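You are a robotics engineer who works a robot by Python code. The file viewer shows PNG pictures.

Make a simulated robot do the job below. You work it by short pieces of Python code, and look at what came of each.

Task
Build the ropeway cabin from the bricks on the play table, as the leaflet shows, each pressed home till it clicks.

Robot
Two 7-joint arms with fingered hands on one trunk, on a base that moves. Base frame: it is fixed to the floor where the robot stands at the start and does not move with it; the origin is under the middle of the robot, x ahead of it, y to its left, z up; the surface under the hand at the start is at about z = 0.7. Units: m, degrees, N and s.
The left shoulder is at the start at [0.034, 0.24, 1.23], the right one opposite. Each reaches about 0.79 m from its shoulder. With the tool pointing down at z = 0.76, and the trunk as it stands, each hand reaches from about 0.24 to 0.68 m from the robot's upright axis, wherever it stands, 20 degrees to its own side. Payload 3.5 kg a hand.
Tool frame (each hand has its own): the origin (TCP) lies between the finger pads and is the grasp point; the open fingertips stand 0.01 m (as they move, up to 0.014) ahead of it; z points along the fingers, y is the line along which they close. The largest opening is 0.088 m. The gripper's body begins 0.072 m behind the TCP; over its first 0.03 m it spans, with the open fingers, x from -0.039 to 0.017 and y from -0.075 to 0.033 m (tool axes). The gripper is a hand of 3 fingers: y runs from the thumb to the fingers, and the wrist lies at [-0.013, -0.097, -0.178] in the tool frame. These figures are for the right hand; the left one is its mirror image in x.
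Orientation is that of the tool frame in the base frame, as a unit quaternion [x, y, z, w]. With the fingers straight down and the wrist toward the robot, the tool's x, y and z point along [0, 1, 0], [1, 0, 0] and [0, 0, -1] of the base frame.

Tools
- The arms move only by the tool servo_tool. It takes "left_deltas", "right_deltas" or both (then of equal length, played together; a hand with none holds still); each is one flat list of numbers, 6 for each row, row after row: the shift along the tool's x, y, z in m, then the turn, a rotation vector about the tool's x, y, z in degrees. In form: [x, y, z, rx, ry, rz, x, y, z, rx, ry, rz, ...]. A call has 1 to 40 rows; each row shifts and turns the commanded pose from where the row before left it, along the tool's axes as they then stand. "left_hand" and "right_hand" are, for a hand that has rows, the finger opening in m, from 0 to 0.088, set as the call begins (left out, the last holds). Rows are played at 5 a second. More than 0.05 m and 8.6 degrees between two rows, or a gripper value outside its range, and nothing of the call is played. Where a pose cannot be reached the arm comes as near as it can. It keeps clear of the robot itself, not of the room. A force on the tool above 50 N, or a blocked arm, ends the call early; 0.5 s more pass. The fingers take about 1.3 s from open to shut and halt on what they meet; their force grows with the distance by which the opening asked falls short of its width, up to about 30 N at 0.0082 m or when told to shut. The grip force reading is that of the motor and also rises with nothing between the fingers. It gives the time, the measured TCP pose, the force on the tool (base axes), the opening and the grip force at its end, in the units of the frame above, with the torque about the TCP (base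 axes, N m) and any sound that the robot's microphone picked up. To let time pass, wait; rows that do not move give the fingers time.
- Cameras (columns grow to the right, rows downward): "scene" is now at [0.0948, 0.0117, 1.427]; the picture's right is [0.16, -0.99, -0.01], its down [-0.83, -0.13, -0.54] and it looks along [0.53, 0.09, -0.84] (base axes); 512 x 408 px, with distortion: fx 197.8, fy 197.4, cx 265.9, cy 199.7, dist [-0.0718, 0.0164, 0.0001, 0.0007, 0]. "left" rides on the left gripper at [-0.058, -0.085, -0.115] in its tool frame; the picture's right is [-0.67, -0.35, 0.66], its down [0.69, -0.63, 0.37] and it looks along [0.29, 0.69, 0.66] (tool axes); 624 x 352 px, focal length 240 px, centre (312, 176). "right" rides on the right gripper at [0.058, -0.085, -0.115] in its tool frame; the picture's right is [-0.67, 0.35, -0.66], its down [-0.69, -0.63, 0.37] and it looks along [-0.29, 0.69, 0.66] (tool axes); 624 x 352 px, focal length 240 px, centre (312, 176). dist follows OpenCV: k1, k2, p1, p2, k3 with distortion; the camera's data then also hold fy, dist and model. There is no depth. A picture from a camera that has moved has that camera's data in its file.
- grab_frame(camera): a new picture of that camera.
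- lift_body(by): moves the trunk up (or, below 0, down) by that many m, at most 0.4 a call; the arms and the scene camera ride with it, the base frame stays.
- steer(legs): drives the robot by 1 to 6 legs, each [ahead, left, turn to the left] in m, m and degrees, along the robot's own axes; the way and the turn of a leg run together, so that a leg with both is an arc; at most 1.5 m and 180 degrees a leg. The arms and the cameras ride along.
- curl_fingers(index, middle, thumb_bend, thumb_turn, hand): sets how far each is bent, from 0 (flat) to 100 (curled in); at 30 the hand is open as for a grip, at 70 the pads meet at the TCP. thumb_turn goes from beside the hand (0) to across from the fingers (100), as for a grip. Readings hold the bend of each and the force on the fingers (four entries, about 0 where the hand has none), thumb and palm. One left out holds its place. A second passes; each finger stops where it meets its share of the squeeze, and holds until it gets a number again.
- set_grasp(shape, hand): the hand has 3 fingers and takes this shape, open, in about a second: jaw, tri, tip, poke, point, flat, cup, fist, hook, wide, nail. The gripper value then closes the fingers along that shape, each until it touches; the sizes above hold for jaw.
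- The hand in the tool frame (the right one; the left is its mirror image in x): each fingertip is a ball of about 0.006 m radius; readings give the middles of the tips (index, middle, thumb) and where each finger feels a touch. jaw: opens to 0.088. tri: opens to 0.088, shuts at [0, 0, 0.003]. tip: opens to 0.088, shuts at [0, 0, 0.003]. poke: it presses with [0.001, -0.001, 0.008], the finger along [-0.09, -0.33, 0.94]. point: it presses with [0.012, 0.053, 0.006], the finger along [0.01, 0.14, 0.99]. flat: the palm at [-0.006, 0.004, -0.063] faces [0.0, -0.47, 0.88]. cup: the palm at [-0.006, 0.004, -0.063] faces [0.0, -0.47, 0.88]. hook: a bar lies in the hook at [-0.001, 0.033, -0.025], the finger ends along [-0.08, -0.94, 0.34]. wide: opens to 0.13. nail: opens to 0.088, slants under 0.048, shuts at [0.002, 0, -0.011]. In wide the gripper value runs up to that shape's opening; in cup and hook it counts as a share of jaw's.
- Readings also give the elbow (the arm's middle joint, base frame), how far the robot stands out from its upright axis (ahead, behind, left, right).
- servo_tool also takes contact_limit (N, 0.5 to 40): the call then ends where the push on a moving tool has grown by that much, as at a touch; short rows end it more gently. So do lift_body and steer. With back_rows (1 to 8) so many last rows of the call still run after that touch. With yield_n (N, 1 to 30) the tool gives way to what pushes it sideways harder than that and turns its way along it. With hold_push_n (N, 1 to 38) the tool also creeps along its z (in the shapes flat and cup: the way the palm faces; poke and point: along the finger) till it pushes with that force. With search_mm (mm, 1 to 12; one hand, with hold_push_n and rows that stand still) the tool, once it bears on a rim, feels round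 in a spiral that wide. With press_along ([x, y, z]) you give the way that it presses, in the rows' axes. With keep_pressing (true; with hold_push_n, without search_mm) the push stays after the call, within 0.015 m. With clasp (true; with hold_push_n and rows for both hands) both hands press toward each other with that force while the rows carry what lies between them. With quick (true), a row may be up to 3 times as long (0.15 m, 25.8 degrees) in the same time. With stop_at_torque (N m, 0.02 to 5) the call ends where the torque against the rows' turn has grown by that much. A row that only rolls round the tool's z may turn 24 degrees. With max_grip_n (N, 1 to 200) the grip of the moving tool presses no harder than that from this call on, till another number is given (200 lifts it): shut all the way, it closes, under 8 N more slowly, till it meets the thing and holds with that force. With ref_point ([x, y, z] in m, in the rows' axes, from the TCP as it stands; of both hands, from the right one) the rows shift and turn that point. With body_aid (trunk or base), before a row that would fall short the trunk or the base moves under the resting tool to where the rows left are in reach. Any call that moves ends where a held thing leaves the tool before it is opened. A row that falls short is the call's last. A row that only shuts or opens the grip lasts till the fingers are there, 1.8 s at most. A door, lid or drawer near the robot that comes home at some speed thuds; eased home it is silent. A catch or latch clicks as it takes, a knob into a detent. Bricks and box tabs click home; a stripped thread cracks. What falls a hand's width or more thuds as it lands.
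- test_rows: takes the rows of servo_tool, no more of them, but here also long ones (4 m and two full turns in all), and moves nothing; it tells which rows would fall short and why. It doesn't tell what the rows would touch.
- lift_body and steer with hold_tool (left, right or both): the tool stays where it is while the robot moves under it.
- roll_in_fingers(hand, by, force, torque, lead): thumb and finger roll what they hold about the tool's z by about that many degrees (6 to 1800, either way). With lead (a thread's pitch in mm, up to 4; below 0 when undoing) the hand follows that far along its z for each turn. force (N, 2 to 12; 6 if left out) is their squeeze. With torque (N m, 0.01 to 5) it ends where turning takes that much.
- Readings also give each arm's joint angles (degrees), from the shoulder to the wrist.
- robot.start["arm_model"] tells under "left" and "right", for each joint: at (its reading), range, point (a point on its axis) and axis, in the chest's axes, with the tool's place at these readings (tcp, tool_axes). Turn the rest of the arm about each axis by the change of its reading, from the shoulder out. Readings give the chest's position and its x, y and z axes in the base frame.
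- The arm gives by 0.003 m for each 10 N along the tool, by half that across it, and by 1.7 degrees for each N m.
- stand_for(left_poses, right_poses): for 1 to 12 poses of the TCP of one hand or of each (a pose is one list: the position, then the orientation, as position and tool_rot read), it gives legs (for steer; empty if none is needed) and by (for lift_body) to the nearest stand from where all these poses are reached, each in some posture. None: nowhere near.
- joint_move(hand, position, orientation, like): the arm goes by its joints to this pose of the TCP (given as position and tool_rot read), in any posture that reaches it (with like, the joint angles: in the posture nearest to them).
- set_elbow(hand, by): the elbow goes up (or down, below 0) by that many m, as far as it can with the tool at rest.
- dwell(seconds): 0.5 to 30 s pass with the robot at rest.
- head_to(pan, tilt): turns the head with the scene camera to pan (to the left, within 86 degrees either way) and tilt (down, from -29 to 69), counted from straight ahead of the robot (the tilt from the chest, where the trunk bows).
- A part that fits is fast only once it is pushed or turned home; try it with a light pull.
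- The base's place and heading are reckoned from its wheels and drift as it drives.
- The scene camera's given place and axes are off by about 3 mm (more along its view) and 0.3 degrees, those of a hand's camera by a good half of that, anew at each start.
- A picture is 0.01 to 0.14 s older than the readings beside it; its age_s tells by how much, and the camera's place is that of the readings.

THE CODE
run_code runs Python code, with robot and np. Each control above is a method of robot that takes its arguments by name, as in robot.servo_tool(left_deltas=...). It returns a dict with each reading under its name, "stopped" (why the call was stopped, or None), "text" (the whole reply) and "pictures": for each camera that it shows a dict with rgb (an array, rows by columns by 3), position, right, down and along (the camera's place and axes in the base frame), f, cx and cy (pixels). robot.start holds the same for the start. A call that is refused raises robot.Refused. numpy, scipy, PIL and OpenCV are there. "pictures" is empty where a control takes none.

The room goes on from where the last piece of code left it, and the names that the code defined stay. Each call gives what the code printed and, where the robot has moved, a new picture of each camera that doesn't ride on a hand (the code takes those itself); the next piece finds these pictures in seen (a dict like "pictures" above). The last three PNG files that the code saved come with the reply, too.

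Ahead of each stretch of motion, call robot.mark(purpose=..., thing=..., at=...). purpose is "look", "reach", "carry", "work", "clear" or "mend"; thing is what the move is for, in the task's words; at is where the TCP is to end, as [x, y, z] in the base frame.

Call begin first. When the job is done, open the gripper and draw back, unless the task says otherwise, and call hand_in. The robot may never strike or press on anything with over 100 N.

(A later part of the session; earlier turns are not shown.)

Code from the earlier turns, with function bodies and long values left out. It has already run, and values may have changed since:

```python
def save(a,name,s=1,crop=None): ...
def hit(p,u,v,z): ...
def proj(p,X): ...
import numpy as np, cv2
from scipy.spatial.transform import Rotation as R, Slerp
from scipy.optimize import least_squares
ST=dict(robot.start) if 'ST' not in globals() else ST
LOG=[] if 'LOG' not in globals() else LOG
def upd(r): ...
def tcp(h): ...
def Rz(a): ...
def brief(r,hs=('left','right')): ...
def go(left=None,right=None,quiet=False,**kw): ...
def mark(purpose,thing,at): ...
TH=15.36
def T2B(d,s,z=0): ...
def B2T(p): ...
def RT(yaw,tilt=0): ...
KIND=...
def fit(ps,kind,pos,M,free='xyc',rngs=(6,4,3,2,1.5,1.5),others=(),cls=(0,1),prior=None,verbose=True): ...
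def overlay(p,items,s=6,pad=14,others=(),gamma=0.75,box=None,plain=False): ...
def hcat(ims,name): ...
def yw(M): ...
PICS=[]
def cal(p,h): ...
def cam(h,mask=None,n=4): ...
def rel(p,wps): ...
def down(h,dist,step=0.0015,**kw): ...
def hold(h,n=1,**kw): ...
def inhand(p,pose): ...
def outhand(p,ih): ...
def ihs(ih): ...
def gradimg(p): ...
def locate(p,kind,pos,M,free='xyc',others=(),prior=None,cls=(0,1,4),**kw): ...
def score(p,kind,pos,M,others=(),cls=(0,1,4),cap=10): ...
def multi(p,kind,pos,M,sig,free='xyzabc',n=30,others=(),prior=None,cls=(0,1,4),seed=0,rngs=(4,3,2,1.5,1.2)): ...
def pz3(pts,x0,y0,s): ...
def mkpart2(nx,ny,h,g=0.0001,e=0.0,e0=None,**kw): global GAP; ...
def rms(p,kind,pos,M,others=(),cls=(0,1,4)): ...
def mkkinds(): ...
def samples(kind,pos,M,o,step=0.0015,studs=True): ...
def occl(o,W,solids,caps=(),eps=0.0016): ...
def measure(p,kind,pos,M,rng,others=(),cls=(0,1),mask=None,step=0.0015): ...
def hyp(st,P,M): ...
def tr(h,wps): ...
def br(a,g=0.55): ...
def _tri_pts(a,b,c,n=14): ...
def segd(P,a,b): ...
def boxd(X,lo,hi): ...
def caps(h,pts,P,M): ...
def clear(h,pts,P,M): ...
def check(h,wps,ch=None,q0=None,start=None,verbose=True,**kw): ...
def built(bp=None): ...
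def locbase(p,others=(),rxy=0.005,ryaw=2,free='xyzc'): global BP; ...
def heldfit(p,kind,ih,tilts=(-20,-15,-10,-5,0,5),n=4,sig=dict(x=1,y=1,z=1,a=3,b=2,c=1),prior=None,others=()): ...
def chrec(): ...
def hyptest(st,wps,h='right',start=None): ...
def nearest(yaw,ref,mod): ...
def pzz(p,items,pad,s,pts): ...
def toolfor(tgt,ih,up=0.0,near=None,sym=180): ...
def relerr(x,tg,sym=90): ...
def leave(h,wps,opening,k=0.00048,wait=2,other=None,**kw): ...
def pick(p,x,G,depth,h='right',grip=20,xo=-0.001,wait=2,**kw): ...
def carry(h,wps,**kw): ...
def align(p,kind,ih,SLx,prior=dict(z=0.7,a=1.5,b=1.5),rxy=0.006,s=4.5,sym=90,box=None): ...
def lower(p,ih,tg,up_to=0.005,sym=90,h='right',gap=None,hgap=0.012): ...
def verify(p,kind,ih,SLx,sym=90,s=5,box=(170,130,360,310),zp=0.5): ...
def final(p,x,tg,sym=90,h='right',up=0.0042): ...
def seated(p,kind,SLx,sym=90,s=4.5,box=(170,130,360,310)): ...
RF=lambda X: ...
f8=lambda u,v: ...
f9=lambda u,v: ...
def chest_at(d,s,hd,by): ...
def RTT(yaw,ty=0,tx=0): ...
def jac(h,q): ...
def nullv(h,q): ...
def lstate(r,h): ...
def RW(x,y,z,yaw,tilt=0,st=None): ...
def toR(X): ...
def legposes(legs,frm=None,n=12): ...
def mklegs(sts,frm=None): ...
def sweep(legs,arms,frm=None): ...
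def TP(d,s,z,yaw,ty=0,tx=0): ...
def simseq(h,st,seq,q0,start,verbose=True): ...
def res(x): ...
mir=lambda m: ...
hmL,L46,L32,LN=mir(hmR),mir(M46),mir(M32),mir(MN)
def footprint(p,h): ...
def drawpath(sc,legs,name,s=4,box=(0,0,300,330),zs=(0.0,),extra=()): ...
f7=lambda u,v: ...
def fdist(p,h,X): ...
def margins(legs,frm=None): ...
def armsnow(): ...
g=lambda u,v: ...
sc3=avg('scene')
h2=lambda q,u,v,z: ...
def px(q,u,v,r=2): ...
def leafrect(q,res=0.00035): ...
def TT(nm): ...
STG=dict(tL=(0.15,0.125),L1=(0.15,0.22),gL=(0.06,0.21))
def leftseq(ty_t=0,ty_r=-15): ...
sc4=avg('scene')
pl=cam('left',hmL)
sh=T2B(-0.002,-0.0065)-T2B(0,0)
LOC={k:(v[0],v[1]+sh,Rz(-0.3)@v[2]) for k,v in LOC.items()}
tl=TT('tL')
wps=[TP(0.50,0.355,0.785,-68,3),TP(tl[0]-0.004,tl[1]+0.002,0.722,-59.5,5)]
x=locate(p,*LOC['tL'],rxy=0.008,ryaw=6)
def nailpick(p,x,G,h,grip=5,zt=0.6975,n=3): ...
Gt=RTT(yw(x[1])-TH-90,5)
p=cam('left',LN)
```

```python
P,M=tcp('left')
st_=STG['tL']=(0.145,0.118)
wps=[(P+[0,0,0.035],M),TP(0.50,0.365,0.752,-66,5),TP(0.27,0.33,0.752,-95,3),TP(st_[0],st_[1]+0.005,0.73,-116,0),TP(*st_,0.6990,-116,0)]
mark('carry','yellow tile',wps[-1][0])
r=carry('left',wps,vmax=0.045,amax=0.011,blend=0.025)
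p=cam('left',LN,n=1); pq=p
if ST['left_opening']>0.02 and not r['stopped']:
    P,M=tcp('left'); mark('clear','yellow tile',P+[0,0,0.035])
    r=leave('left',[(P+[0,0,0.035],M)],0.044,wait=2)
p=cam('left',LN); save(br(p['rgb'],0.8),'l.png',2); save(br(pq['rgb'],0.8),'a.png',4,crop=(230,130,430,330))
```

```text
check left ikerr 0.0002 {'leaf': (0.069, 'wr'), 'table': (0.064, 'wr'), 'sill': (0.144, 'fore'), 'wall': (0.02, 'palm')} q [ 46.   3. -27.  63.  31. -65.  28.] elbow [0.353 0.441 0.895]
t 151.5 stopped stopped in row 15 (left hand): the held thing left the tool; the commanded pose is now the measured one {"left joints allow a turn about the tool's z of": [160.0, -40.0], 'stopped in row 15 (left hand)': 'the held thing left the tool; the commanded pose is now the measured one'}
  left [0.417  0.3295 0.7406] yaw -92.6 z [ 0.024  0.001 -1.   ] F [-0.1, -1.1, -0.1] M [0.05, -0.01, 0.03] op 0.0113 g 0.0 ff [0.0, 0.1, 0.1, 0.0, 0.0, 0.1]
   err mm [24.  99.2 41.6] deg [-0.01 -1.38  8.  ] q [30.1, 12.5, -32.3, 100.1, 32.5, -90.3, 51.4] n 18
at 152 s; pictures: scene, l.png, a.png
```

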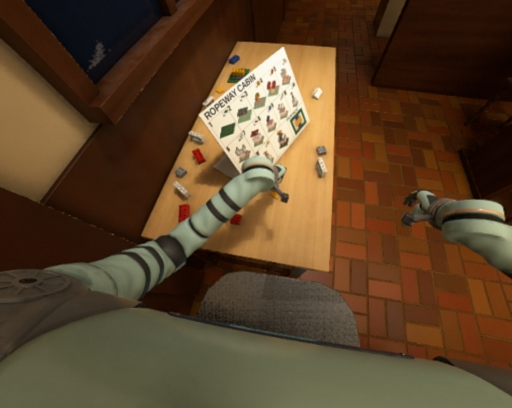

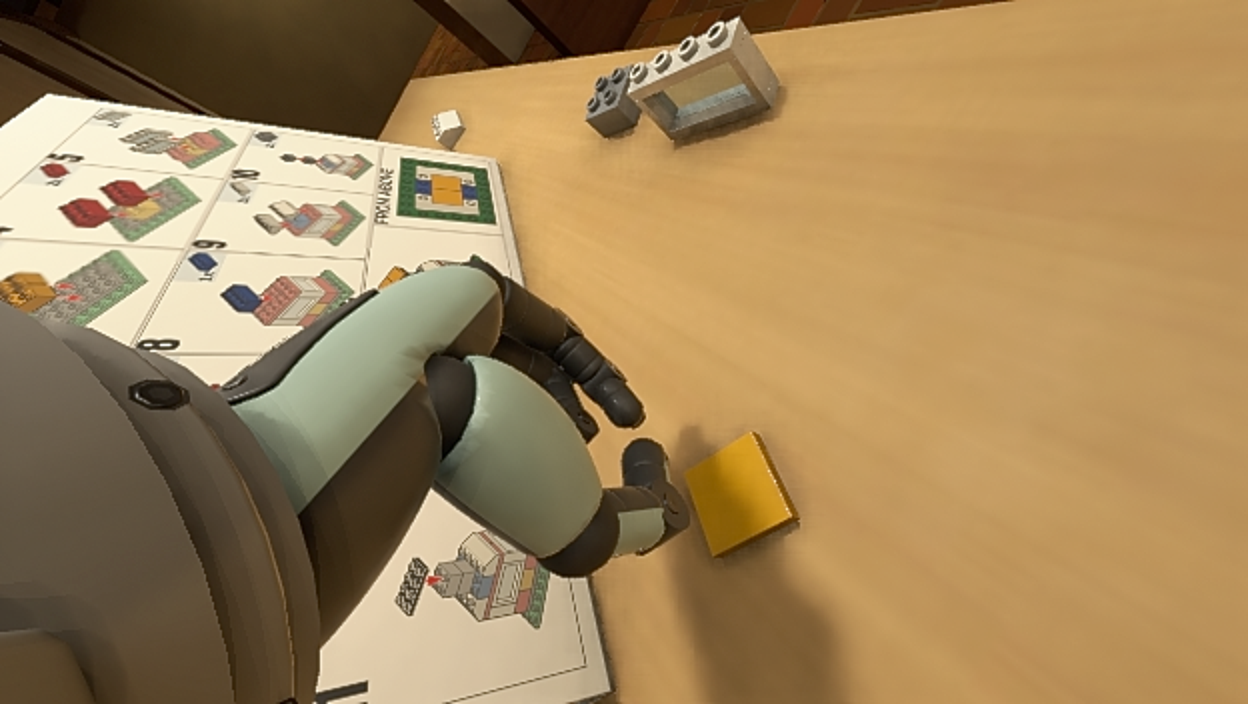

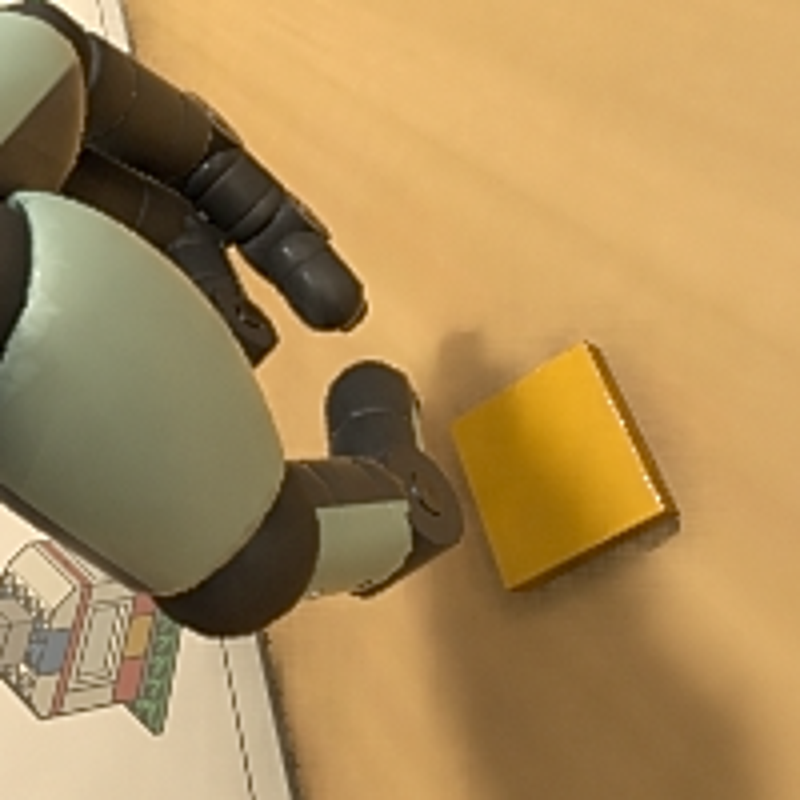

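```python
pD=p
x=locate(p,'tile',hit(p,742/2,492/2,0.706)*[1,1,0]+[0,0,0.7],Rz(-100+TH),rxy=0.006,ryaw=44,syaw=4); print(B2T(x[0]),yw(x[1])-TH); LOC['tL']=('tile',*x)
for r in LOG:
    if 14<r['time_s']<22 or 50<r['time_s']<61:
        print(r['time_s'],r['right_shape'],r['right_position'],'op',r['right_opening'],'g',r['right_gripper_force'],'F',r['right_ft_force'],'ff',r['right_finger forces'],'tips',r['right_fingertips'],'touch',r.get('right_touch'),r['stopped'])
for r in LOG:
    if r.get('right_shape')=='nail' and 'right_touch' in r: print(r['time_s'],r['right_touch'])
```

```text
coarse tile score 0.62 shift [ 2. -2.] yaw -20.0
tile pos [0.4146 0.3426 0.7   ] yaw -102.40 up [0. 0.] moved [ 1.  -0.4  0. ] n 95 med 0.10 in 1.00
[0.19553493 0.22056894 0.7       ] -117.76124542149205
14.2 jaw [0.6623, -0.3688, 0.744] op 0.0453 g 0.0 F [-0.4, 0.1, 0.2] ff [0.0, 0.0, 0.0, 0.1, 0.0, 0.1] tips [[0.0049, 0.0293, 0.0035], [-0.0082, 0.0293, 0.0029], [0.0001, -0.0297, 0.0021]] touch None None
15.3 jaw [0.6154, -0.3826, 0.7137] op 0.0458 g 0.1 F [-0.1, -0.4, 3.6] ff [0.1, 0.0, 0.1, 0.0, 3.9, 0.1] tips [[0.0049, 0.0293, 0.0035], [-0.0082, 0.0293, 0.0029], [0.0001, -0.0297, 0.0021]] touch [None, None, [0.0007, -0.0299, 0.0072]] None
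16.3 jaw [0.6156, -0.3831, 0.7142] op 0.0463 g 0.1 F [-0.3, -1.1, 3.7] ff [0.0, 0.1, 0.1, 0.0, 4.0, 0.1] tips [[0.0049, 0.0293, 0.0035], [-0.0082, 0.0293, 0.0029], [-0.0004, -0.0304, 0.0032]] touch [None, None, [0.0004, -0.0284, 0.0074]] stopped in row 3 (right hand): the force on the tool changed by as much as was asked; the commanded pose now lies on the row's line, as far along as the tool got
17.4 jaw [0.5968, -0.389, 0.7214] op 0.0458 g 0.1 F [0.4, -0.1, -0.1] ff [0.0, 0.1, 0.1, 0.1, 0.1, 0.0] tips [[0.0049, 0.0293, 0.0035], [-0.0082, 0.0293, 0.0029], [-0.0004, -0.0304, 0.0032]] touch None None
18.8 jaw [0.596, -0.3894, 0.71] op 0.0459 g 0.0 F [0.0, 0.5, 1.3] ff [0.0, 0.0, 0.0, 0.0, 0.7, 0.1] tips [[0.0049, 0.0293, 0.0035], [-0.0082, 0.0293, 0.0029], [-0.0004, -0.0304, 0.0032]] touch [None, None, [0.0028, -0.0341, 0.0102]] stopped in row 5 (right hand): the force on the tool changed by as much as was asked; the commanded pose now lies on the row's line, as far along as the tool got
19.9 jaw [0.5968, -0.3897, 0.7111] op 0.0282 g 5.3 F [0.3, 0.1, 6.0] ff [3.7, 1.8, 0.0, 0.1, 6.0, 0.0] tips [[0.0048, 0.0198, 0.003], [-0.0096, 0.0204, 0.0032], [0.0007, -0.0194, 0.0021]] touch [[0.0051, 0.0165, 0.005], [-0.0089, 0.0164, 0.0053], [-0.0002, -0.0159, 0.0054]] None
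21.3 jaw [0.5961, -0.3893, 0.7207] op 0.0193 g 10.2 F [0.0, -0.6, 0.1] ff [0.0, 0.0, 0.1, 0.1, 0.1, 0.0] tips [[0.0051, 0.0114, 0.0025], [-0.0091, 0.015, 0.0025], [0.0006, -0.009, 0.0006]] touch None stopped in row 4 (right hand): the held thing left the tool; the commanded pose is now the measured one
50.5 wide [0.8222, 0.0726, 0.7422] op 0.1101 g 0.0 F [-0.6, -0.1, 0.2] ff [0.0, 0.0, 0.0, 0.0, 0.0, 0.1] tips [[0.0047, 0.0606, -0.0038], [-0.0089, 0.061, -0.0032], [0.0002, -0.0616, -0.0049]] touch None None
52.2 wide [0.8239, 0.0688, 0.7084] op 0.1026 g 0.1 F [-0.7, 0.3, 0.3] ff [0.0, 0.0, 0.1, 0.0, 0.0, 0.1] tips [[0.0048, 0.0562, -0.0021], [-0.0088, 0.0575, -0.0008], [-0.0004, -0.0582, -0.0028]] touch None None
54.0 wide [0.8242, 0.0682, 0.7055] op 0.1032 g 0.0 F [-0.5, -0.1, -0.4] ff [0.0, 0.0, 0.0, 0.0, 0.0, 0.0] tips [[0.0048, 0.0562, -0.0021], [-0.0088, 0.0575, -0.0008], [-0.0004, -0.0582, -0.0028]] touch None stopped in row 6 (right hand): the force on the tool changed by as much as was asked; the commanded pose now lies on the row's line, as far along as the tool got
54.6 wide [0.8244, 0.0683, 0.705] op 0.1033 g 0.1 F [0.2, 0.1, 2.0] ff [0.0, 2.3, 0.0, 0.1, 0.0, 0.1] tips [[0.0048, 0.0562, -0.0021], [-0.0088, 0.0575, -0.0008], [-0.0004, -0.0582, -0.0028]] touch [None, [-0.0067, 0.0615, 0.0046], None] None
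55.5 wide [0.8235, 0.0705, 0.7083] op 0.0898 g 0.1 F [-1.0, 1.8, 5.5] ff [0.3, 5.6, 0.0, 0.0, 0.4, 0.0] tips [[0.0044, 0.0518, 0.0007], [-0.0097, 0.0543, 0.0028], [0.0003, -0.0553, -0.0002]] touch [None, [-0.0066, 0.0574, 0.0078], [-0.0005, -0.0485, -0.0006]] None
56.5 wide [0.824, 0.0703, 0.7086] op 0.0879 g 9.9 F [-0.7, 0.5, 7.2] ff [7.2, 4.1, 0.1, 0.0, 9.6, 0.0] tips [[0.0051, 0.0506, 0.0025], [-0.0099, 0.0514, 0.0021], [0.0003, -0.0521, -0.0004]] touch [[0.005, 0.0469, 0.0021], [-0.0074, 0.0517, 0.0059], [-0.0004, -0.0488, 0.0021]] None
58.3 wide [0.8222, 0.0695, 0.7051] op 0.094 g 0.1 F [0.7, 2.6, 4.9] ff [0.1, 0.0, 0.0, 0.1, 5.6, 0.1] tips [[0.0046, 0.0533, 0.0003], [-0.0099, 0.0543, 0.0003], [-0.0015, -0.0553, -0.0008]] touch [None, None, [-0.0007, -0.0575, 0.0029]] None
59.5 wide [0.8247, 0.0682, 0.7077] op 0.0919 g 9.7 F [0.5, -1.9, 9.3] ff [7.5, 3.1, 0.0, 0.1, 12.4, 0.1] tips [[0.0054, 0.0495, 0.0015], [-0.0094, 0.0514, 0.0018], [-0.0012, -0.0553, -0.0007]] touch [[0.0051, 0.0454, 0.0021], [-0.0082, 0.0515, 0.0069], [0.0002, -0.0522, -0.0005]] None
60.9 wide [0.8247, 0.0678, 0.7236] op 0.0688 g 10.1 F [-1.1, -0.1, 0.4] ff [0.0, 0.0, 0.0, 0.1, 0.0, 0.1] tips [[0.0051, 0.0352, 0.0041], [-0.0093, 0.0391, 0.0042], [0.0007, -0.0349, 0.005]] touch None stopped in row 4 (right hand): the held thing left the tool; the commanded pose is now the measured one
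25.6 [[0.0027, 0.0251, -0.0044], None, [-0.0032, -0.023, -0.0043]]
26.5 [[0.0036, 0.0147, -0.007], None, [0.0015, -0.0166, -0.0103]]
27.7 [[0.0002, 0.0145, -0.0061], None, [-0.001, -0.0164, -0.005]]
31.6 [[0.0008, 0.0149, -0.0056], None, [-0.002, -0.0164, -0.0049]]
67.0 [[0.0031, 0.0246, -0.0041], None, [-0.0012, -0.0239, -0.004]]
68.7 [[0.0021, 0.0154, -0.0085], None, [0.0014, -0.0171, -0.0114]]
72.8 [[-0.0018, 0.0149, -0.0066], None, [-0.0021, -0.0168, -0.0056]]
74.4 [[0.0014, 0.0162, -0.0059], None, [-0.0015, -0.0176, -0.0045]]
at 152 s; pictures: none, as the robot has not moved
```

```python
Gt=RTT(yw(x[1])-TH,0)
mark('mend','yellow tile',x[0])
c=x[0]+[0,0,0.003]-Gt@np.array([-0.0013,-0.001,-0.008]); c[2]=0.6972
wps=rel(p,[(c+[0,0,0.018],Gt),(c,Gt)])
go(left=wps,vmax=0.012,amax=0.004,blend=0.006,left_hand=0.044)
hold('left',2,hold_push_n=3); print(ST['left_fingertips'],ST.get('left_touch'))
p0=cam('left',LN)
r=hold('left',3,hold_push_n=3,max_grip_n=14,left_hand=0.0); print(ST['left_fingertips'],ST.get('left_touch'))
p1=cam('left',LN)
x1=fit(p1,'tile',*x,free='xyzabc',rngs=(4,3,2,1.5,1.2),cls=(0,1,4)); print(ihs(inhand(p1,x1)))
hcat([overlay(q,[('tile',*x1)],7,box=(270,160,380,290),plain=True) for q in (p0,p1)],'a.png')
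```

```text
t 154.1 stopped None {'left_touch': [[-0.0029, 0.0258, -0.0028], None, None], "left joints allow a turn about the tool's z of": [140.0, -50.0]}
  left [0.4159 0.3436 0.6963] yaw -101.9 z [ 0. -0. -1.] F [0.1, 0.1, 0.6] M [-0.03, 0.0, -0.01] op 0.0433 g 0.1 ff [0.4, 0.1, 0.1, 0.0, 0.0, 0.1]
   err mm [-0.3  0.7 -0.8] deg [0.16 0.12 0.47] q [28.0, 17.6, -36.0, 96.4, 35.2, -75.7, 39.7] n 7
t 154.8 stopped None {'left_mean force': [-0.4, 0.25, 0.32], 'left_touch': [None, None, [0.0026, -0.0248, -0.0041]], 'right_mean force': [-0.65, 0.15, 0.02], "left joints allow a turn about the tool's z of": [140.0, -50.0]}
  left [0.416  0.3418 0.695 ] yaw -101.9 z [ 0. -0. -1.] F [-0.2, -0.4, 1.6] M [0.02, -0.03, -0.02] op 0.0451 g 0.1 ff [0.2, 0.0, 0.0, 0.1, 2.1, 0.0]
[[-0.0005, 0.029, -0.0111], [0.0077, -0.0033, -0.0399], [-0.0006, -0.0282, -0.012]] [None, None, [0.0026, -0.0248, -0.0041]]
t 155.8 stopped None {'left_mean force': [-0.05, -0.56, 2.41], 'left_touch': [[-0.0028, 0.0152, -0.007], None, [-0.001, -0.0176, -0.0095]], 'right_mean force': [-0.07, 0.52, -0.26], "left joints allow a turn about the tool's z of": [140.0, -50.0]}
  left [0.4159 0.3418 0.6947] yaw -101.9 z [ 0. -0. -1.] F [0.5, 0.9, 1.3] M [0.0, 0.02, -0.04] op 0.0293 g 12.2 ff [2.6, 0.0, 0.0, 0.1, 1.3, 0.0]
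[[-0.001, 0.0194, -0.0114], [0.0077, -0.0033, -0.0399], [-0.0009, -0.0227, -0.0112]] [[-0.0028, 0.0152, -0.007], None, [-0.001, -0.0176, -0.0095]]
tile pos [0.4201 0.3177 0.6706] yaw -113.73 up [0.272 0.391] moved [  5.5 -25.  -29.4] n 65 med 0.06 in 1.00
inhand [ 7.3 25.6 24.9] rot [-27.4  -7.9  12.9]
at 156 s; pictures: scene, a.png
```

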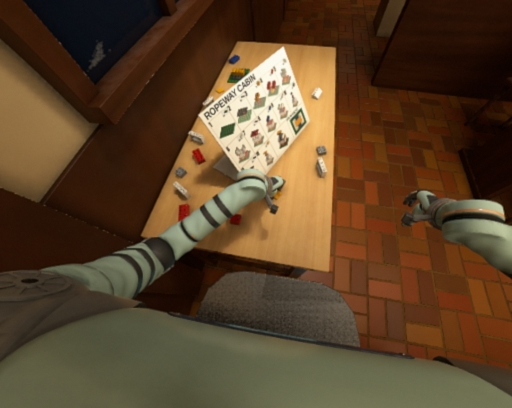

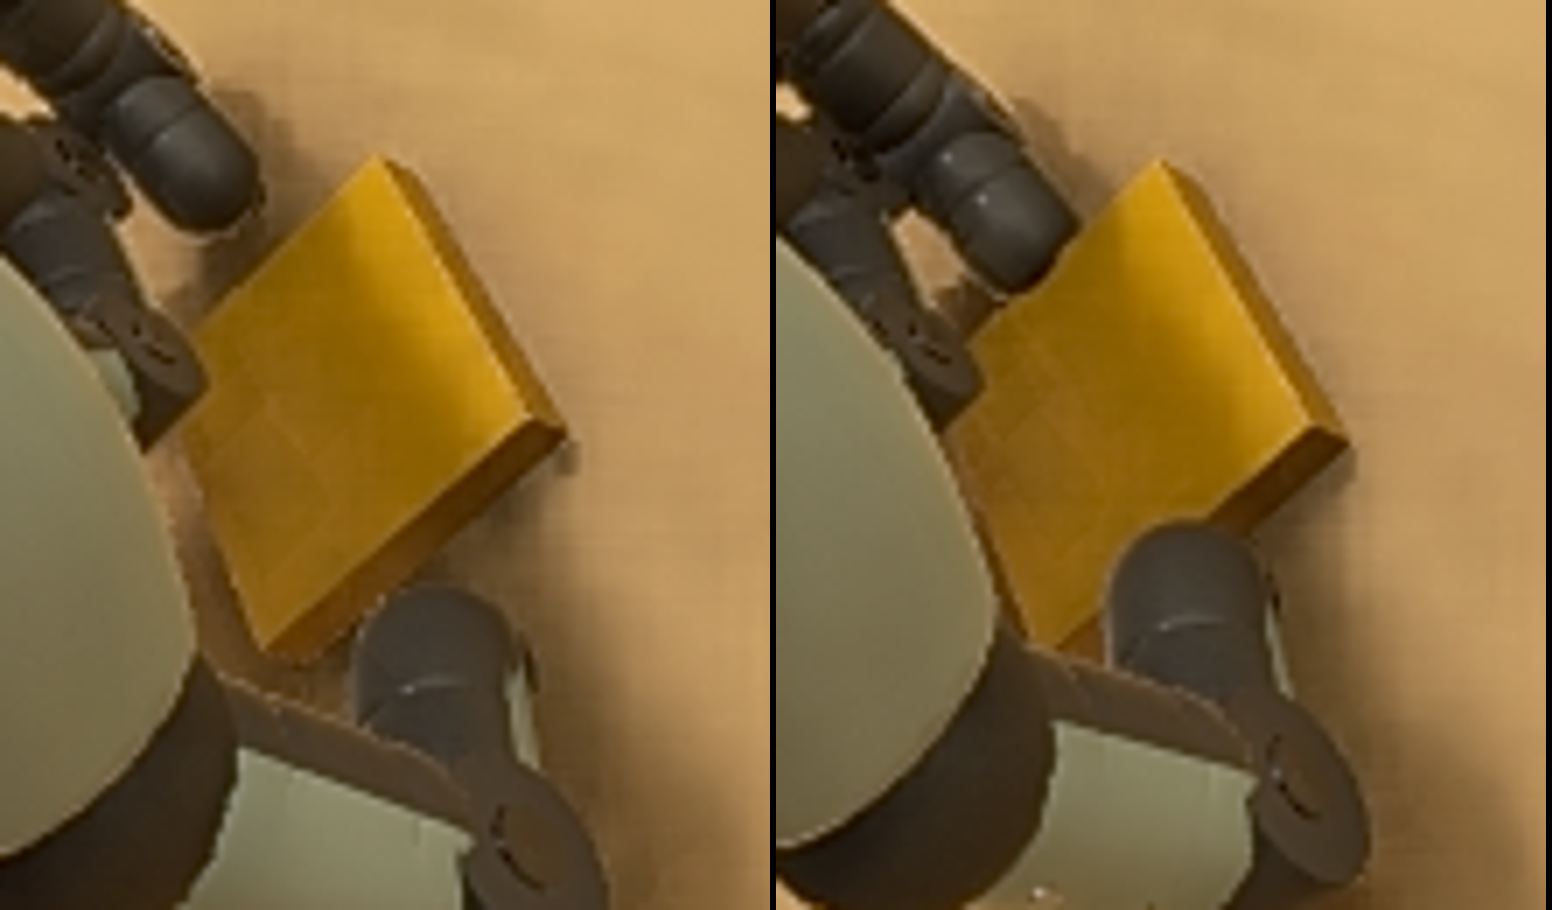

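```python
def tilefit(p,ih,kind='tile'):
    x=multi(p,kind,*outhand(p,ih),dict(x=1,y=1,z=2,b=6),free='xyzabc',n=6,prior=dict(y=1,z=3,a=3),rngs=(4,3,2,1.5,1.2)); print(ihs(inhand(p,x))); return x
x1=fit(p1,'tile',*x,free='xyc',rngs=(3,2,1.5,1.2),cls=(0,1,4)); ih1=inhand(p1,x1); print(ihs(ih1))
r=hold('left',2,hold_push_n=2); print(ST['left_fingertips'],ST.get('left_touch'))
p1=cam('left',LN,n=2)
r=upd(robot.servo_tool(left_deltas=[0,0,-0.005,0,0,0,0,0,-0.008,0,0,0])); brief(r,['left']); print(ST['left_fingertips'],ST.get('left_touch'))
p2=cam('left',LN,n=2)
x2=tilefit(p2,ih1)
hcat([overlay(p1,[('tile',*x1)],7,box=(270,160,380,290)),overlay(p2,[('tile',*x2)],7,box=(270,160,380,290))],'a.png')
```

```text
tile pos [0.4157 0.3425 0.7   ] yaw -102.17 up [0. 0.] moved [ 1.1 -0.1  0. ] n 51 med 0.09 in 1.00
inhand [-2.2  2.1 -4.4] rot [-0.1  0.1  0.3]
t 156.6 stopped None {'left_mean force': [0.78, 0.23, 2.06], 'left_touch': [[0.0005, 0.0148, -0.0077], None, [0.0006, -0.0167, -0.0077]], 'right_mean force': [0.11, 0.35, -0.18], "left joints allow a turn about the tool's z of": [140.0, -50.0]}
  left [0.4162 0.342  0.695 ] yaw -101.9 z [ 0.     0.002 -1.   ] F [0.7, 0.3, 1.6] M [0.06, 0.01, 0.01] op 0.0265 g 14.0 ff [12.6, 0.0, 0.0, 0.1, 13.1, 0.0]
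[[-0.0021, 0.0197, -0.0111], [0.0074, -0.0035, -0.0462], [-0.0006, -0.0213, -0.0115]] [[0.0005, 0.0148, -0.0077], None, [0.0006, -0.0167, -0.0077]]
t 157.3 stopped None {'left_touch': [[0.0, 0.0152, -0.0074], None, [0.0008, -0.0173, -0.0075]], "left joints allow a turn about the tool's z of": [160.0, -50.0]}
  left [0.4168 0.3445 0.7093] yaw -101.9 z [ 0. -0. -1.] F [0.0, -1.0, -0.3] M [0.03, 0.02, 0.05] op 0.026 g 14.0 ff [12.0, 0.0, 0.1, 0.1, 11.9, 0.0]
[[-0.0019, 0.0183, -0.0105], [0.0067, -0.0022, -0.049], [-0.0006, -0.0213, -0.0115]] [[0.0, 0.0152, -0.0074], None, [0.0008, -0.0173, -0.0075]]
tile scores [0.667, 0.557, 0.544, 0.544, 0.53, 0.376]
tile pos [0.4176 0.3428 0.7155] yaw -100.72 up [-0.364  0.001] moved [-0.  -0.   0.2] n 99 med 0.02 in 0.99
inhand [-0.7  0.7 -6.5] rot [ 4.3 20.9 -0.4]
at 157 s; pictures: scene, a.png
```

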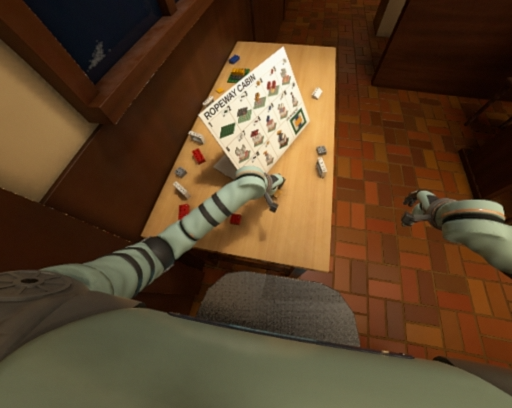

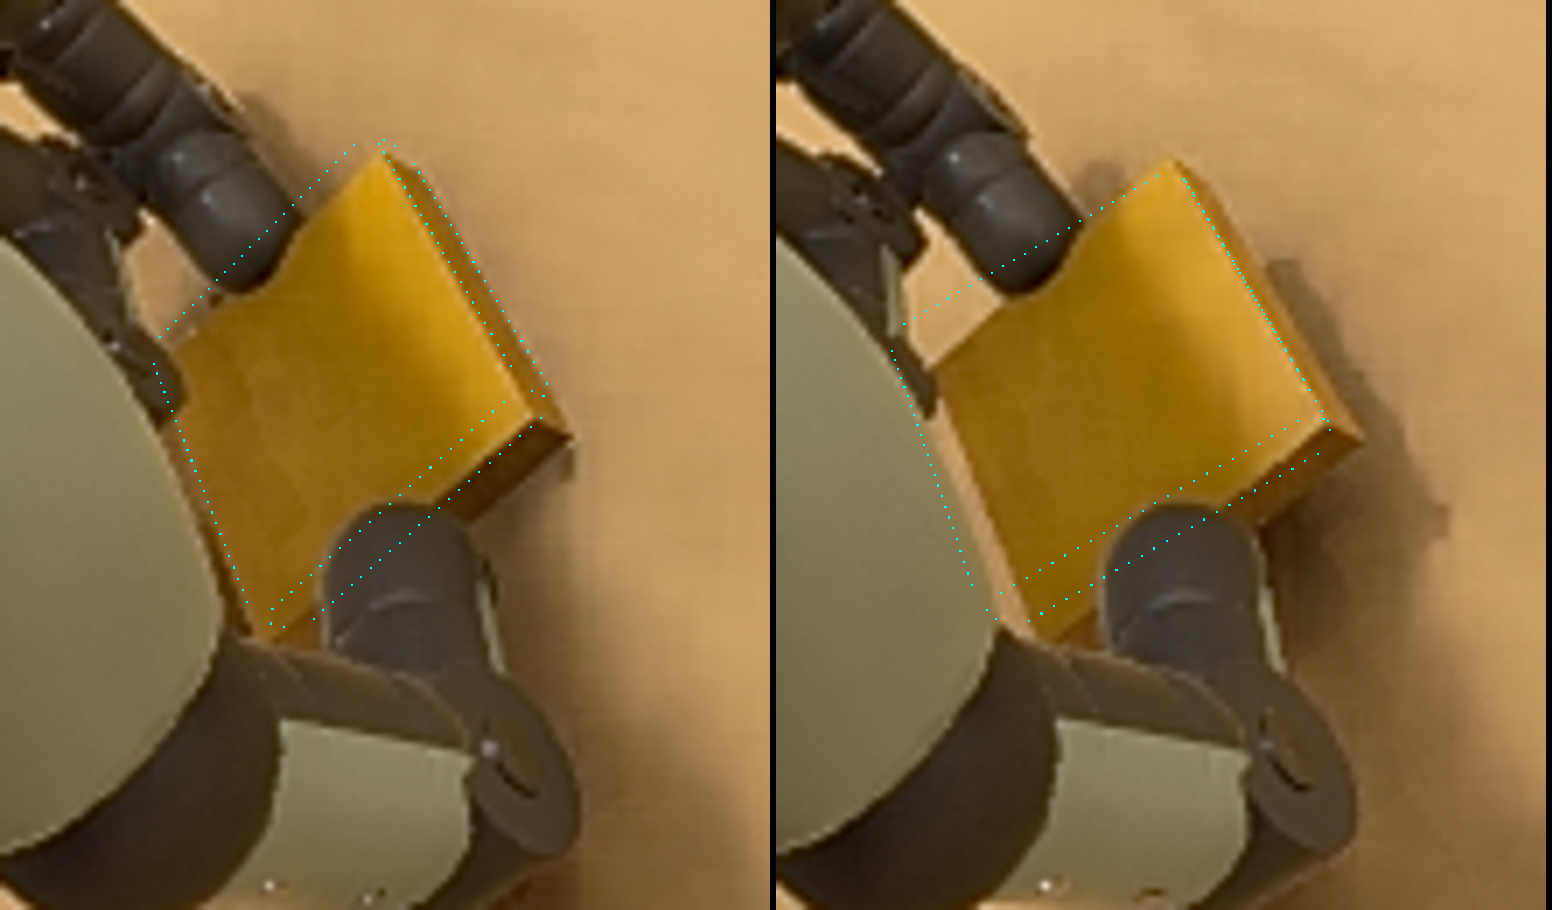

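```python
def satmask(p,t=0.42,dil=5):
    a=cv2.GaussianBlur(p['rgb'].astype(np.float32),(0,0),0.6); s=(a.max(2)-a.min(2))/(a.max(2)+1)
    m=(s<t).astype(np.uint8); m=cv2.morphologyEx(m,cv2.MORPH_OPEN,np.ones((2,2))); return cv2.dilate(m,np.ones((dil,dil),np.uint8))
def pnp(p,kind,ih,uvs,idx,prior=(2,2,3,4,10,4)):
    V=KIND[kind]['V'][idx]; x0=outhand(p,ih)
    def f(v):
        Q=p['M']@R.from_rotvec(v[3:],degrees=True).as_matrix()@p['M'].T
        return np.r_[(proj(p,V@(Q@x0[1]).T+x0[0]+p['M']@v[:3]/1000)-uvs).ravel()/0.3,v/np.array(prior)]
    s=least_squares(f,np.zeros(6)); v=s.x; Q=p['M']@R.from_rotvec(v[3:],degrees=True).as_matrix()@p['M'].T
    return x0[0]+p['M']@v[:3]/1000,Q@x0[1]
ih0=(np.array([-0.0018,-0.0008,-0.0045]),ih1[1])
out=[]
for q in (p1,p2):
    q['mask']=satmask(q); q.pop('_f',None)
    y=fit(q,'tile',*outhand(q,ih0),free='xyzabc',rngs=(2,1.5,1.2,1.2),cls=(0,1,4),prior=dict(x=2,y=2,z=2,a=4,b=4)); print(ihs(inhand(q,y))); out.append(overlay(q,[('tile',*y)],7,box=(270,160,380,290)))
hcat(out,'a.png'); ih2=inhand(q,y)
```

```text
tile pos [0.4164 0.3457 0.7003] yaw -103.02 up [-0.012 -0.016] moved [-0.6  0.1  0.1] n 182 med 0.07 in 0.98
inhand [-2.4 -0.8 -4.6] rot [0.8 0.5 1.1]
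tile pos [0.4174 0.3433 0.7116] yaw -105.34 up [0.051 0.059] moved [ 0.6 -1.2 -1.9] n 178 med 0.21 in 0.96
inhand [-1.   0.3 -2.6] rot [-4.  -2.   3.5]
at 157 s; pictures: a.png
```

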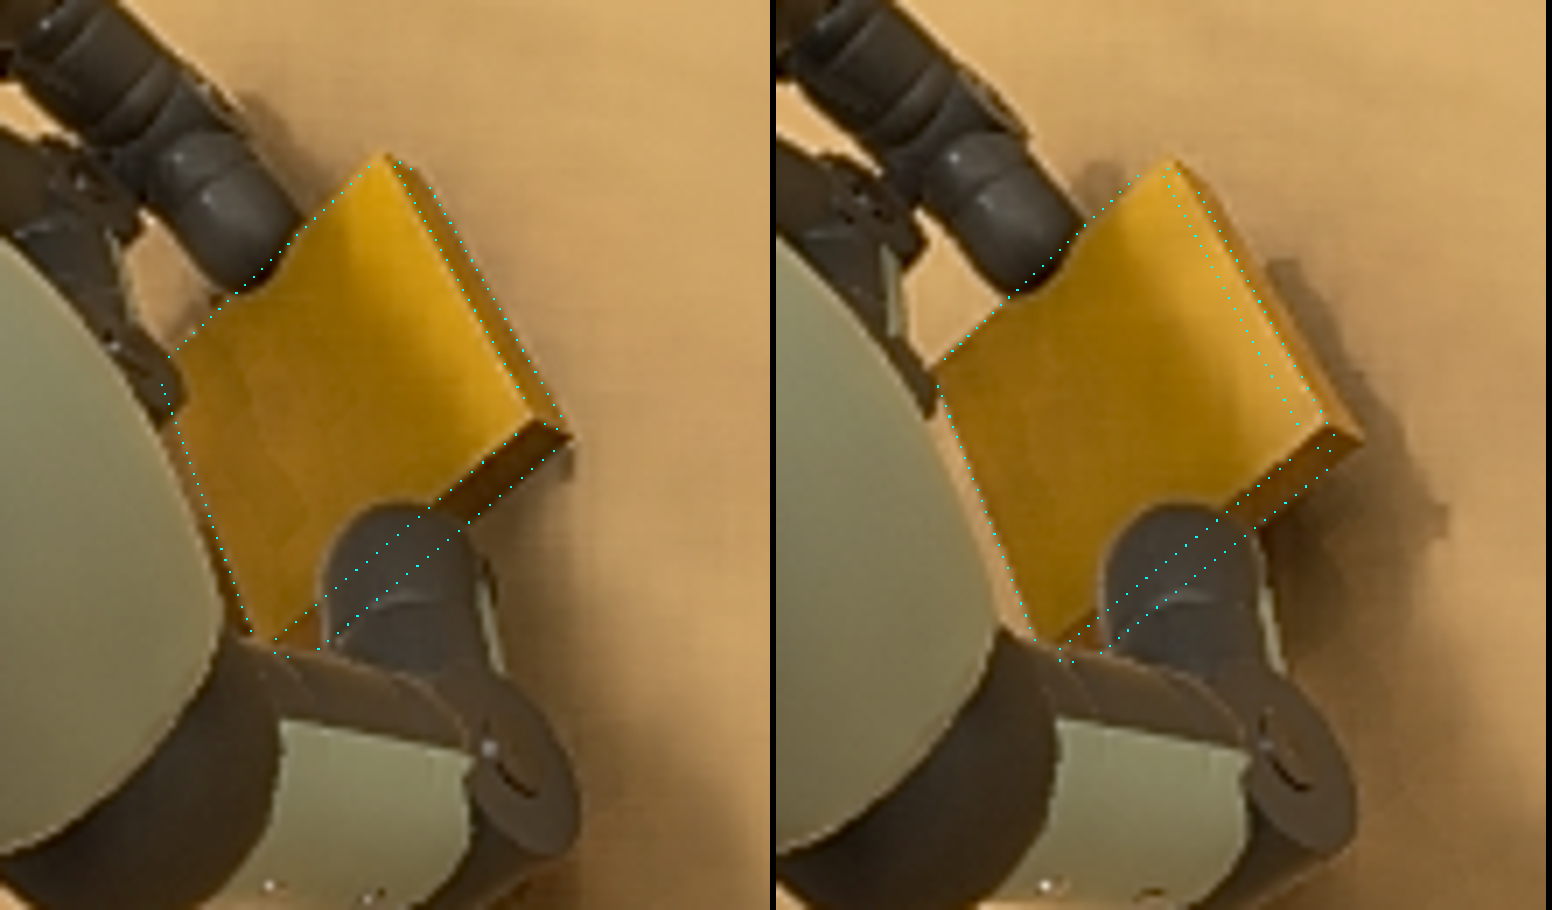

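```python
P,M=tcp('left')
wps=[TP(*STG['tL'],0.7095,-117.3)]
mark('carry','yellow tile',T2B(*STG['tL'],0.698))
r=carry('left',wps,vmax=0.02,amax=0.008); print(ST['left_fingertips'],ST.get('left_touch'))
p3=cam('left',n=2); p3['mask']=satmask(p3)
hcat([overlay(q,[('tile',*outhand(q,ih2))],7,box=(270,160,380,290),plain=True) for q in (p2,p3)],'a.png')
```

```text
check left ikerr 0.0002 {'leaf': (0.069, 'wr'), 'table': (0.074, 'wr'), 'sill': (0.202, 'up'), 'wall': (0.128, 'up')} q [ 49.   8. -35.  65.  38. -65.  33.] elbow [0.374 0.427 0.904]
t 159.3 stopped None {'left_touch': [[0.0007, 0.0144, -0.006], None, [0.0016, -0.0167, -0.0056]], "left joints allow a turn about the tool's z of": [60.0, -70.0]}
  left [0.3921 0.2293 0.7074] yaw -102.0 z [ 0.     0.002 -1.   ] F [0.2, 0.1, -0.3] M [0.0, -0.03, 0.01] op 0.0255 g 14.1 ff [11.3, 0.0, 0.0, 0.0, 11.8, 0.0]
   err mm [-0.9 -1.  -2.1] deg [ 0.11 -0.01 -0.11] q [49.5, 9.9, -38.3, 66.1, 39.0, -64.8, 35.7] n 8
[[-0.0019, 0.0183, -0.0105], [0.0067, -0.0022, -0.049], [-0.0006, -0.0213, -0.0115]] [[0.0007, 0.0144, -0.006], None, [0.0016, -0.0167, -0.0056]]
at 159 s; pictures: scene, a.png
```

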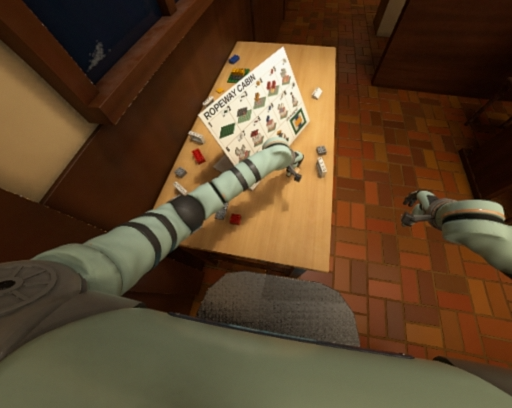

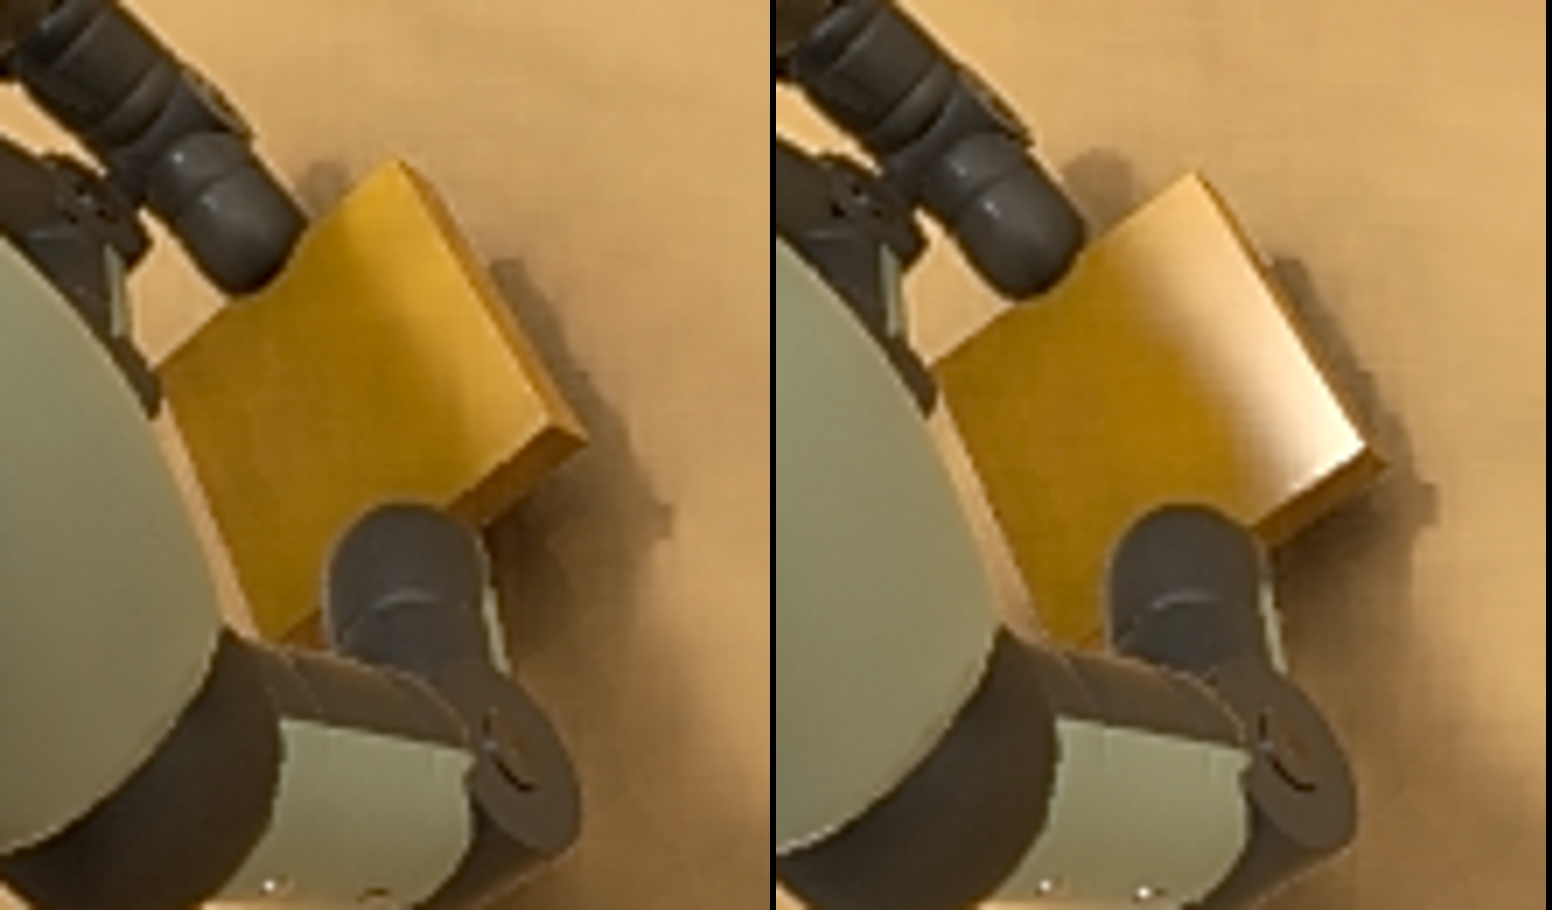

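```python
r=upd(robot.dwell(seconds=3)); brief(r,['left']); print(ST['left_fingertips'],ST.get('left_touch'))
p4=cam('left',n=2); p4['mask']=satmask(p4)
hcat([overlay(q,[('tile',*outhand(q,ih2))],7,box=(270,160,380,290),plain=True) for q in (p3,p4)],'a.png')
```

```text
t 162.3 stopped None {'left_mean force': [-0.05, -0.2, -0.11], 'left_touch': [[-0.0001, 0.0152, -0.0064], None, [0.0015, -0.0167, -0.0048]], 'right_mean force': [0.0, -0.04, 0.1]}
  left [0.3922 0.2295 0.7073] yaw -101.9 z [ 0.     0.002 -1.   ] F [0.0, 0.5, 0.2] M [-0.03, -0.04, -0.03] op 0.0253 g 14.5 ff [12.5, 0.0, 0.1, 0.0, 12.9, 0.1]
[[-0.001, 0.0175, -0.0106], [0.0067, -0.0022, -0.049], [-0.0023, -0.0207, -0.0115]] [[-0.0001, 0.0152, -0.0064], None, [0.0015, -0.0167, -0.0048]]
at 162 s; pictures: scene, a.png
```

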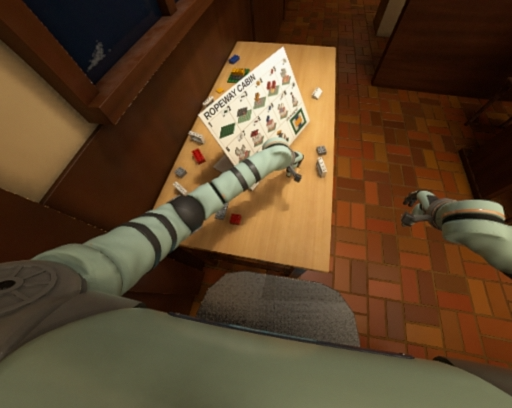

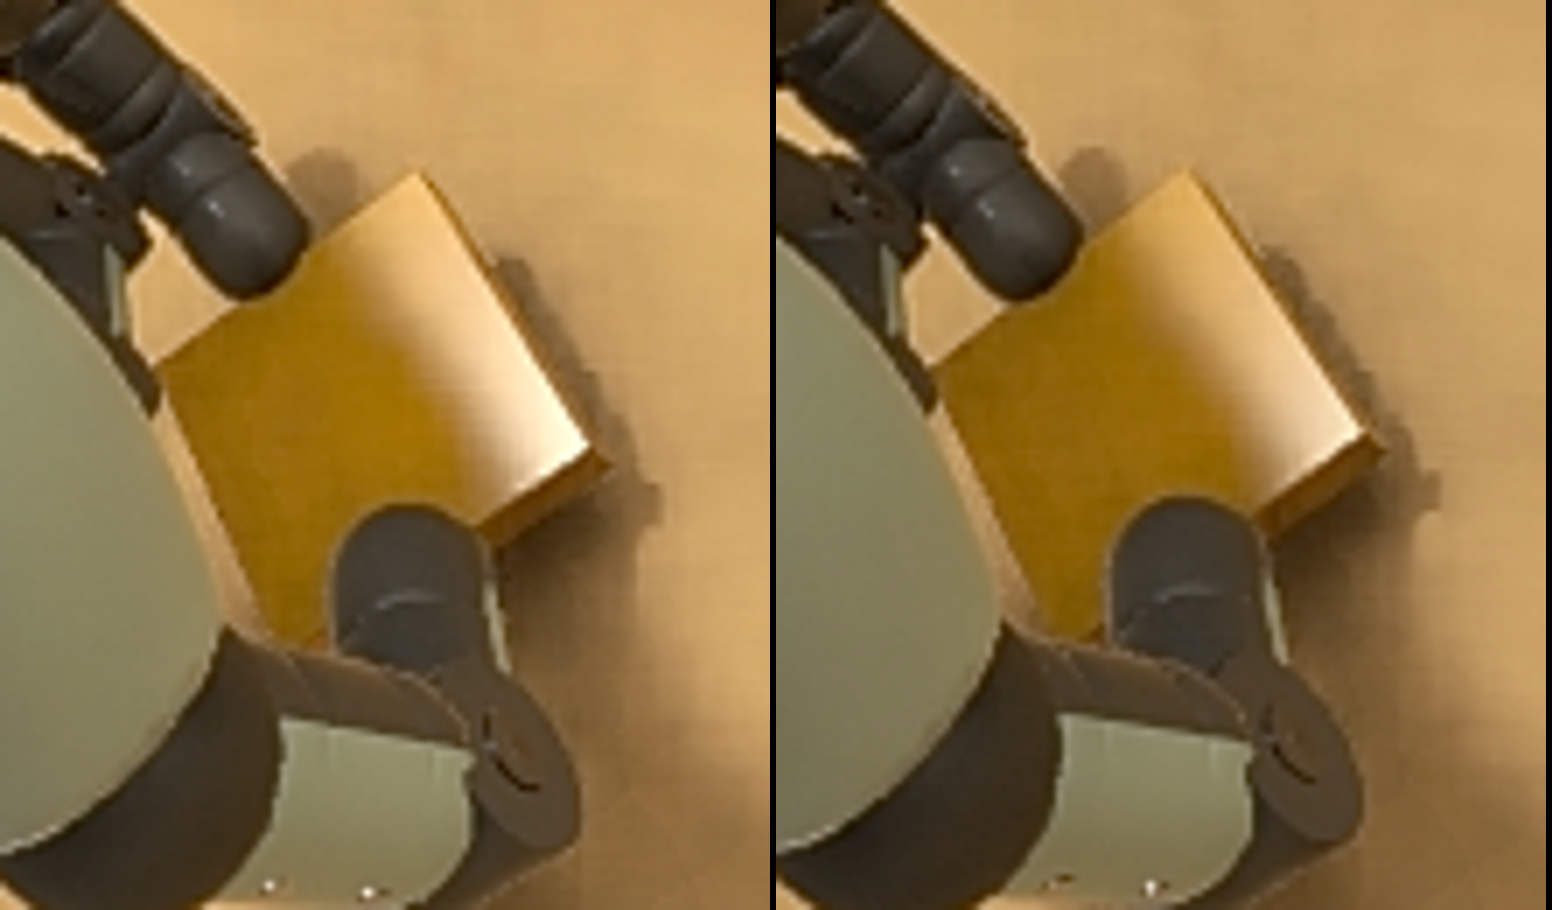

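```python
ihn=(np.array([0.0,-0.0008,-0.0005]),R.from_rotvec([0,15,0],degrees=True).as_matrix()@ih1[1])
V=KIND['tile']['V']; uv=proj(p4,V@outhand(p4,ihn)[1].T+outhand(p4,ihn)[0]); 
U=np.array([(416,168),(592,432),(158,368),(613,451)])/7+[270,160]-0.5
top=[i for i in range(8) if V[i,2]>0.003]; bot=[i for i in range(8) if V[i,2]<0.003]
idx=[min(top,key=lambda i:np.linalg.norm(uv[i]-u)) for u in U[:3]]+[min(bot,key=lambda i:np.linalg.norm(uv[i]-U[3]))]
y=pnp(p4,'tile',ihn,U,idx,prior=(3,1,3,4,10,5)); print(ihs(inhand(p4,y)))
y=fit(p4,'tile',*y,free='xyzabc',rngs=(1.2,1.2),cls=(0,1,4),prior=dict(y=1,a=3)); print(ihs(inhand(p4,y)))
save(overlay(p4,[('tile',*y)],7,box=(270,160,380,290)),'a.png')
mark('carry','yellow tile',T2B(*STG['tL'],0.698))
r=down('left',0.0085,step=0.003); print(ST.get('left_touch'))
p5=cam('left',n=2)
P,M=tcp('left'); mark('clear','yellow tile',P+[0,0,0.035])
r=leave('left',[(P+[0,0,0.035],M)],0.044,wait=2)
p=cam('left'); p['mask']=satmask(p)
x=locate(p,'tile',T2B(*STG['tL'],0.7),RT(0)*0+Rz(-117.3+TH),rxy=0.008,ryaw=10); print(B2T(x[0]),yw(x[1])-TH); LOC['tL']=('tile',*x)
save(br(p['rgb'],0.8),'l.png',2); save(overlay(p5,[('tile',*x)],7,box=(270,160,380,290),plain=True),'b.png')
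```

```text
inhand [-1.3  0.6  0.3] rot [-4.6 11.1 -0.5]
tile pos [0.3922 0.2295 0.7088] yaw -102.54 up [-0.151  0.131] moved [-0.2  0.9  1.7] n 117 med 0.20 in 0.96
inhand [-1.7 -0.3 -1.5] rot [-5.6 10.   0.2]
t 163.4 stopped None {'left_touch': [[0.0012, 0.0152, -0.0071], None, [0.0012, -0.0169, -0.0042]], "left joints allow a turn about the tool's z of": [50.0, -70.0]}
  left [0.3928 0.2297 0.6986] yaw -101.9 z [ 0.     0.002 -1.   ] F [0.5, 0.3, 0.3] M [-0.01, 0.02, 0.0] op 0.0254 g 13.9 ff [12.7, 0.0, 0.1, 0.1, 13.3, 0.1]
[[0.0012, 0.0152, -0.0071], None, [0.0012, -0.0169, -0.0042]]
t 165.6 stopped None {"left joints allow a turn about the tool's z of": [60.0, -80.0]}
  left [0.3934 0.23   0.733 ] yaw -101.9 z [ 0. -0. -1.] F [-0.5, 1.3, 0.0] M [0.03, -0.06, -0.02] op 0.0424 g 0.1 ff [0.1, 0.0, 0.0, 0.0, 0.1, 0.0]
   err mm [ 0.6  0.3 -0.6] n 5 [51.6, 13.2, -41.0, 71.1, 43.1, -69.2, 40.7]
coarse tile score 0.75 shift [-3.  1.] yaw 0.0
tile pos [0.3904 0.2308 0.7   ] yaw -102.20 up [0. 0.] moved [ 0.3 -0.5  0. ] n 119 med 0.11 in 0.96
[0.14256687 0.11916046 0.7       ] -117.56331007668474
at 166 s; pictures: scene, a.png, l.png, b.png
```

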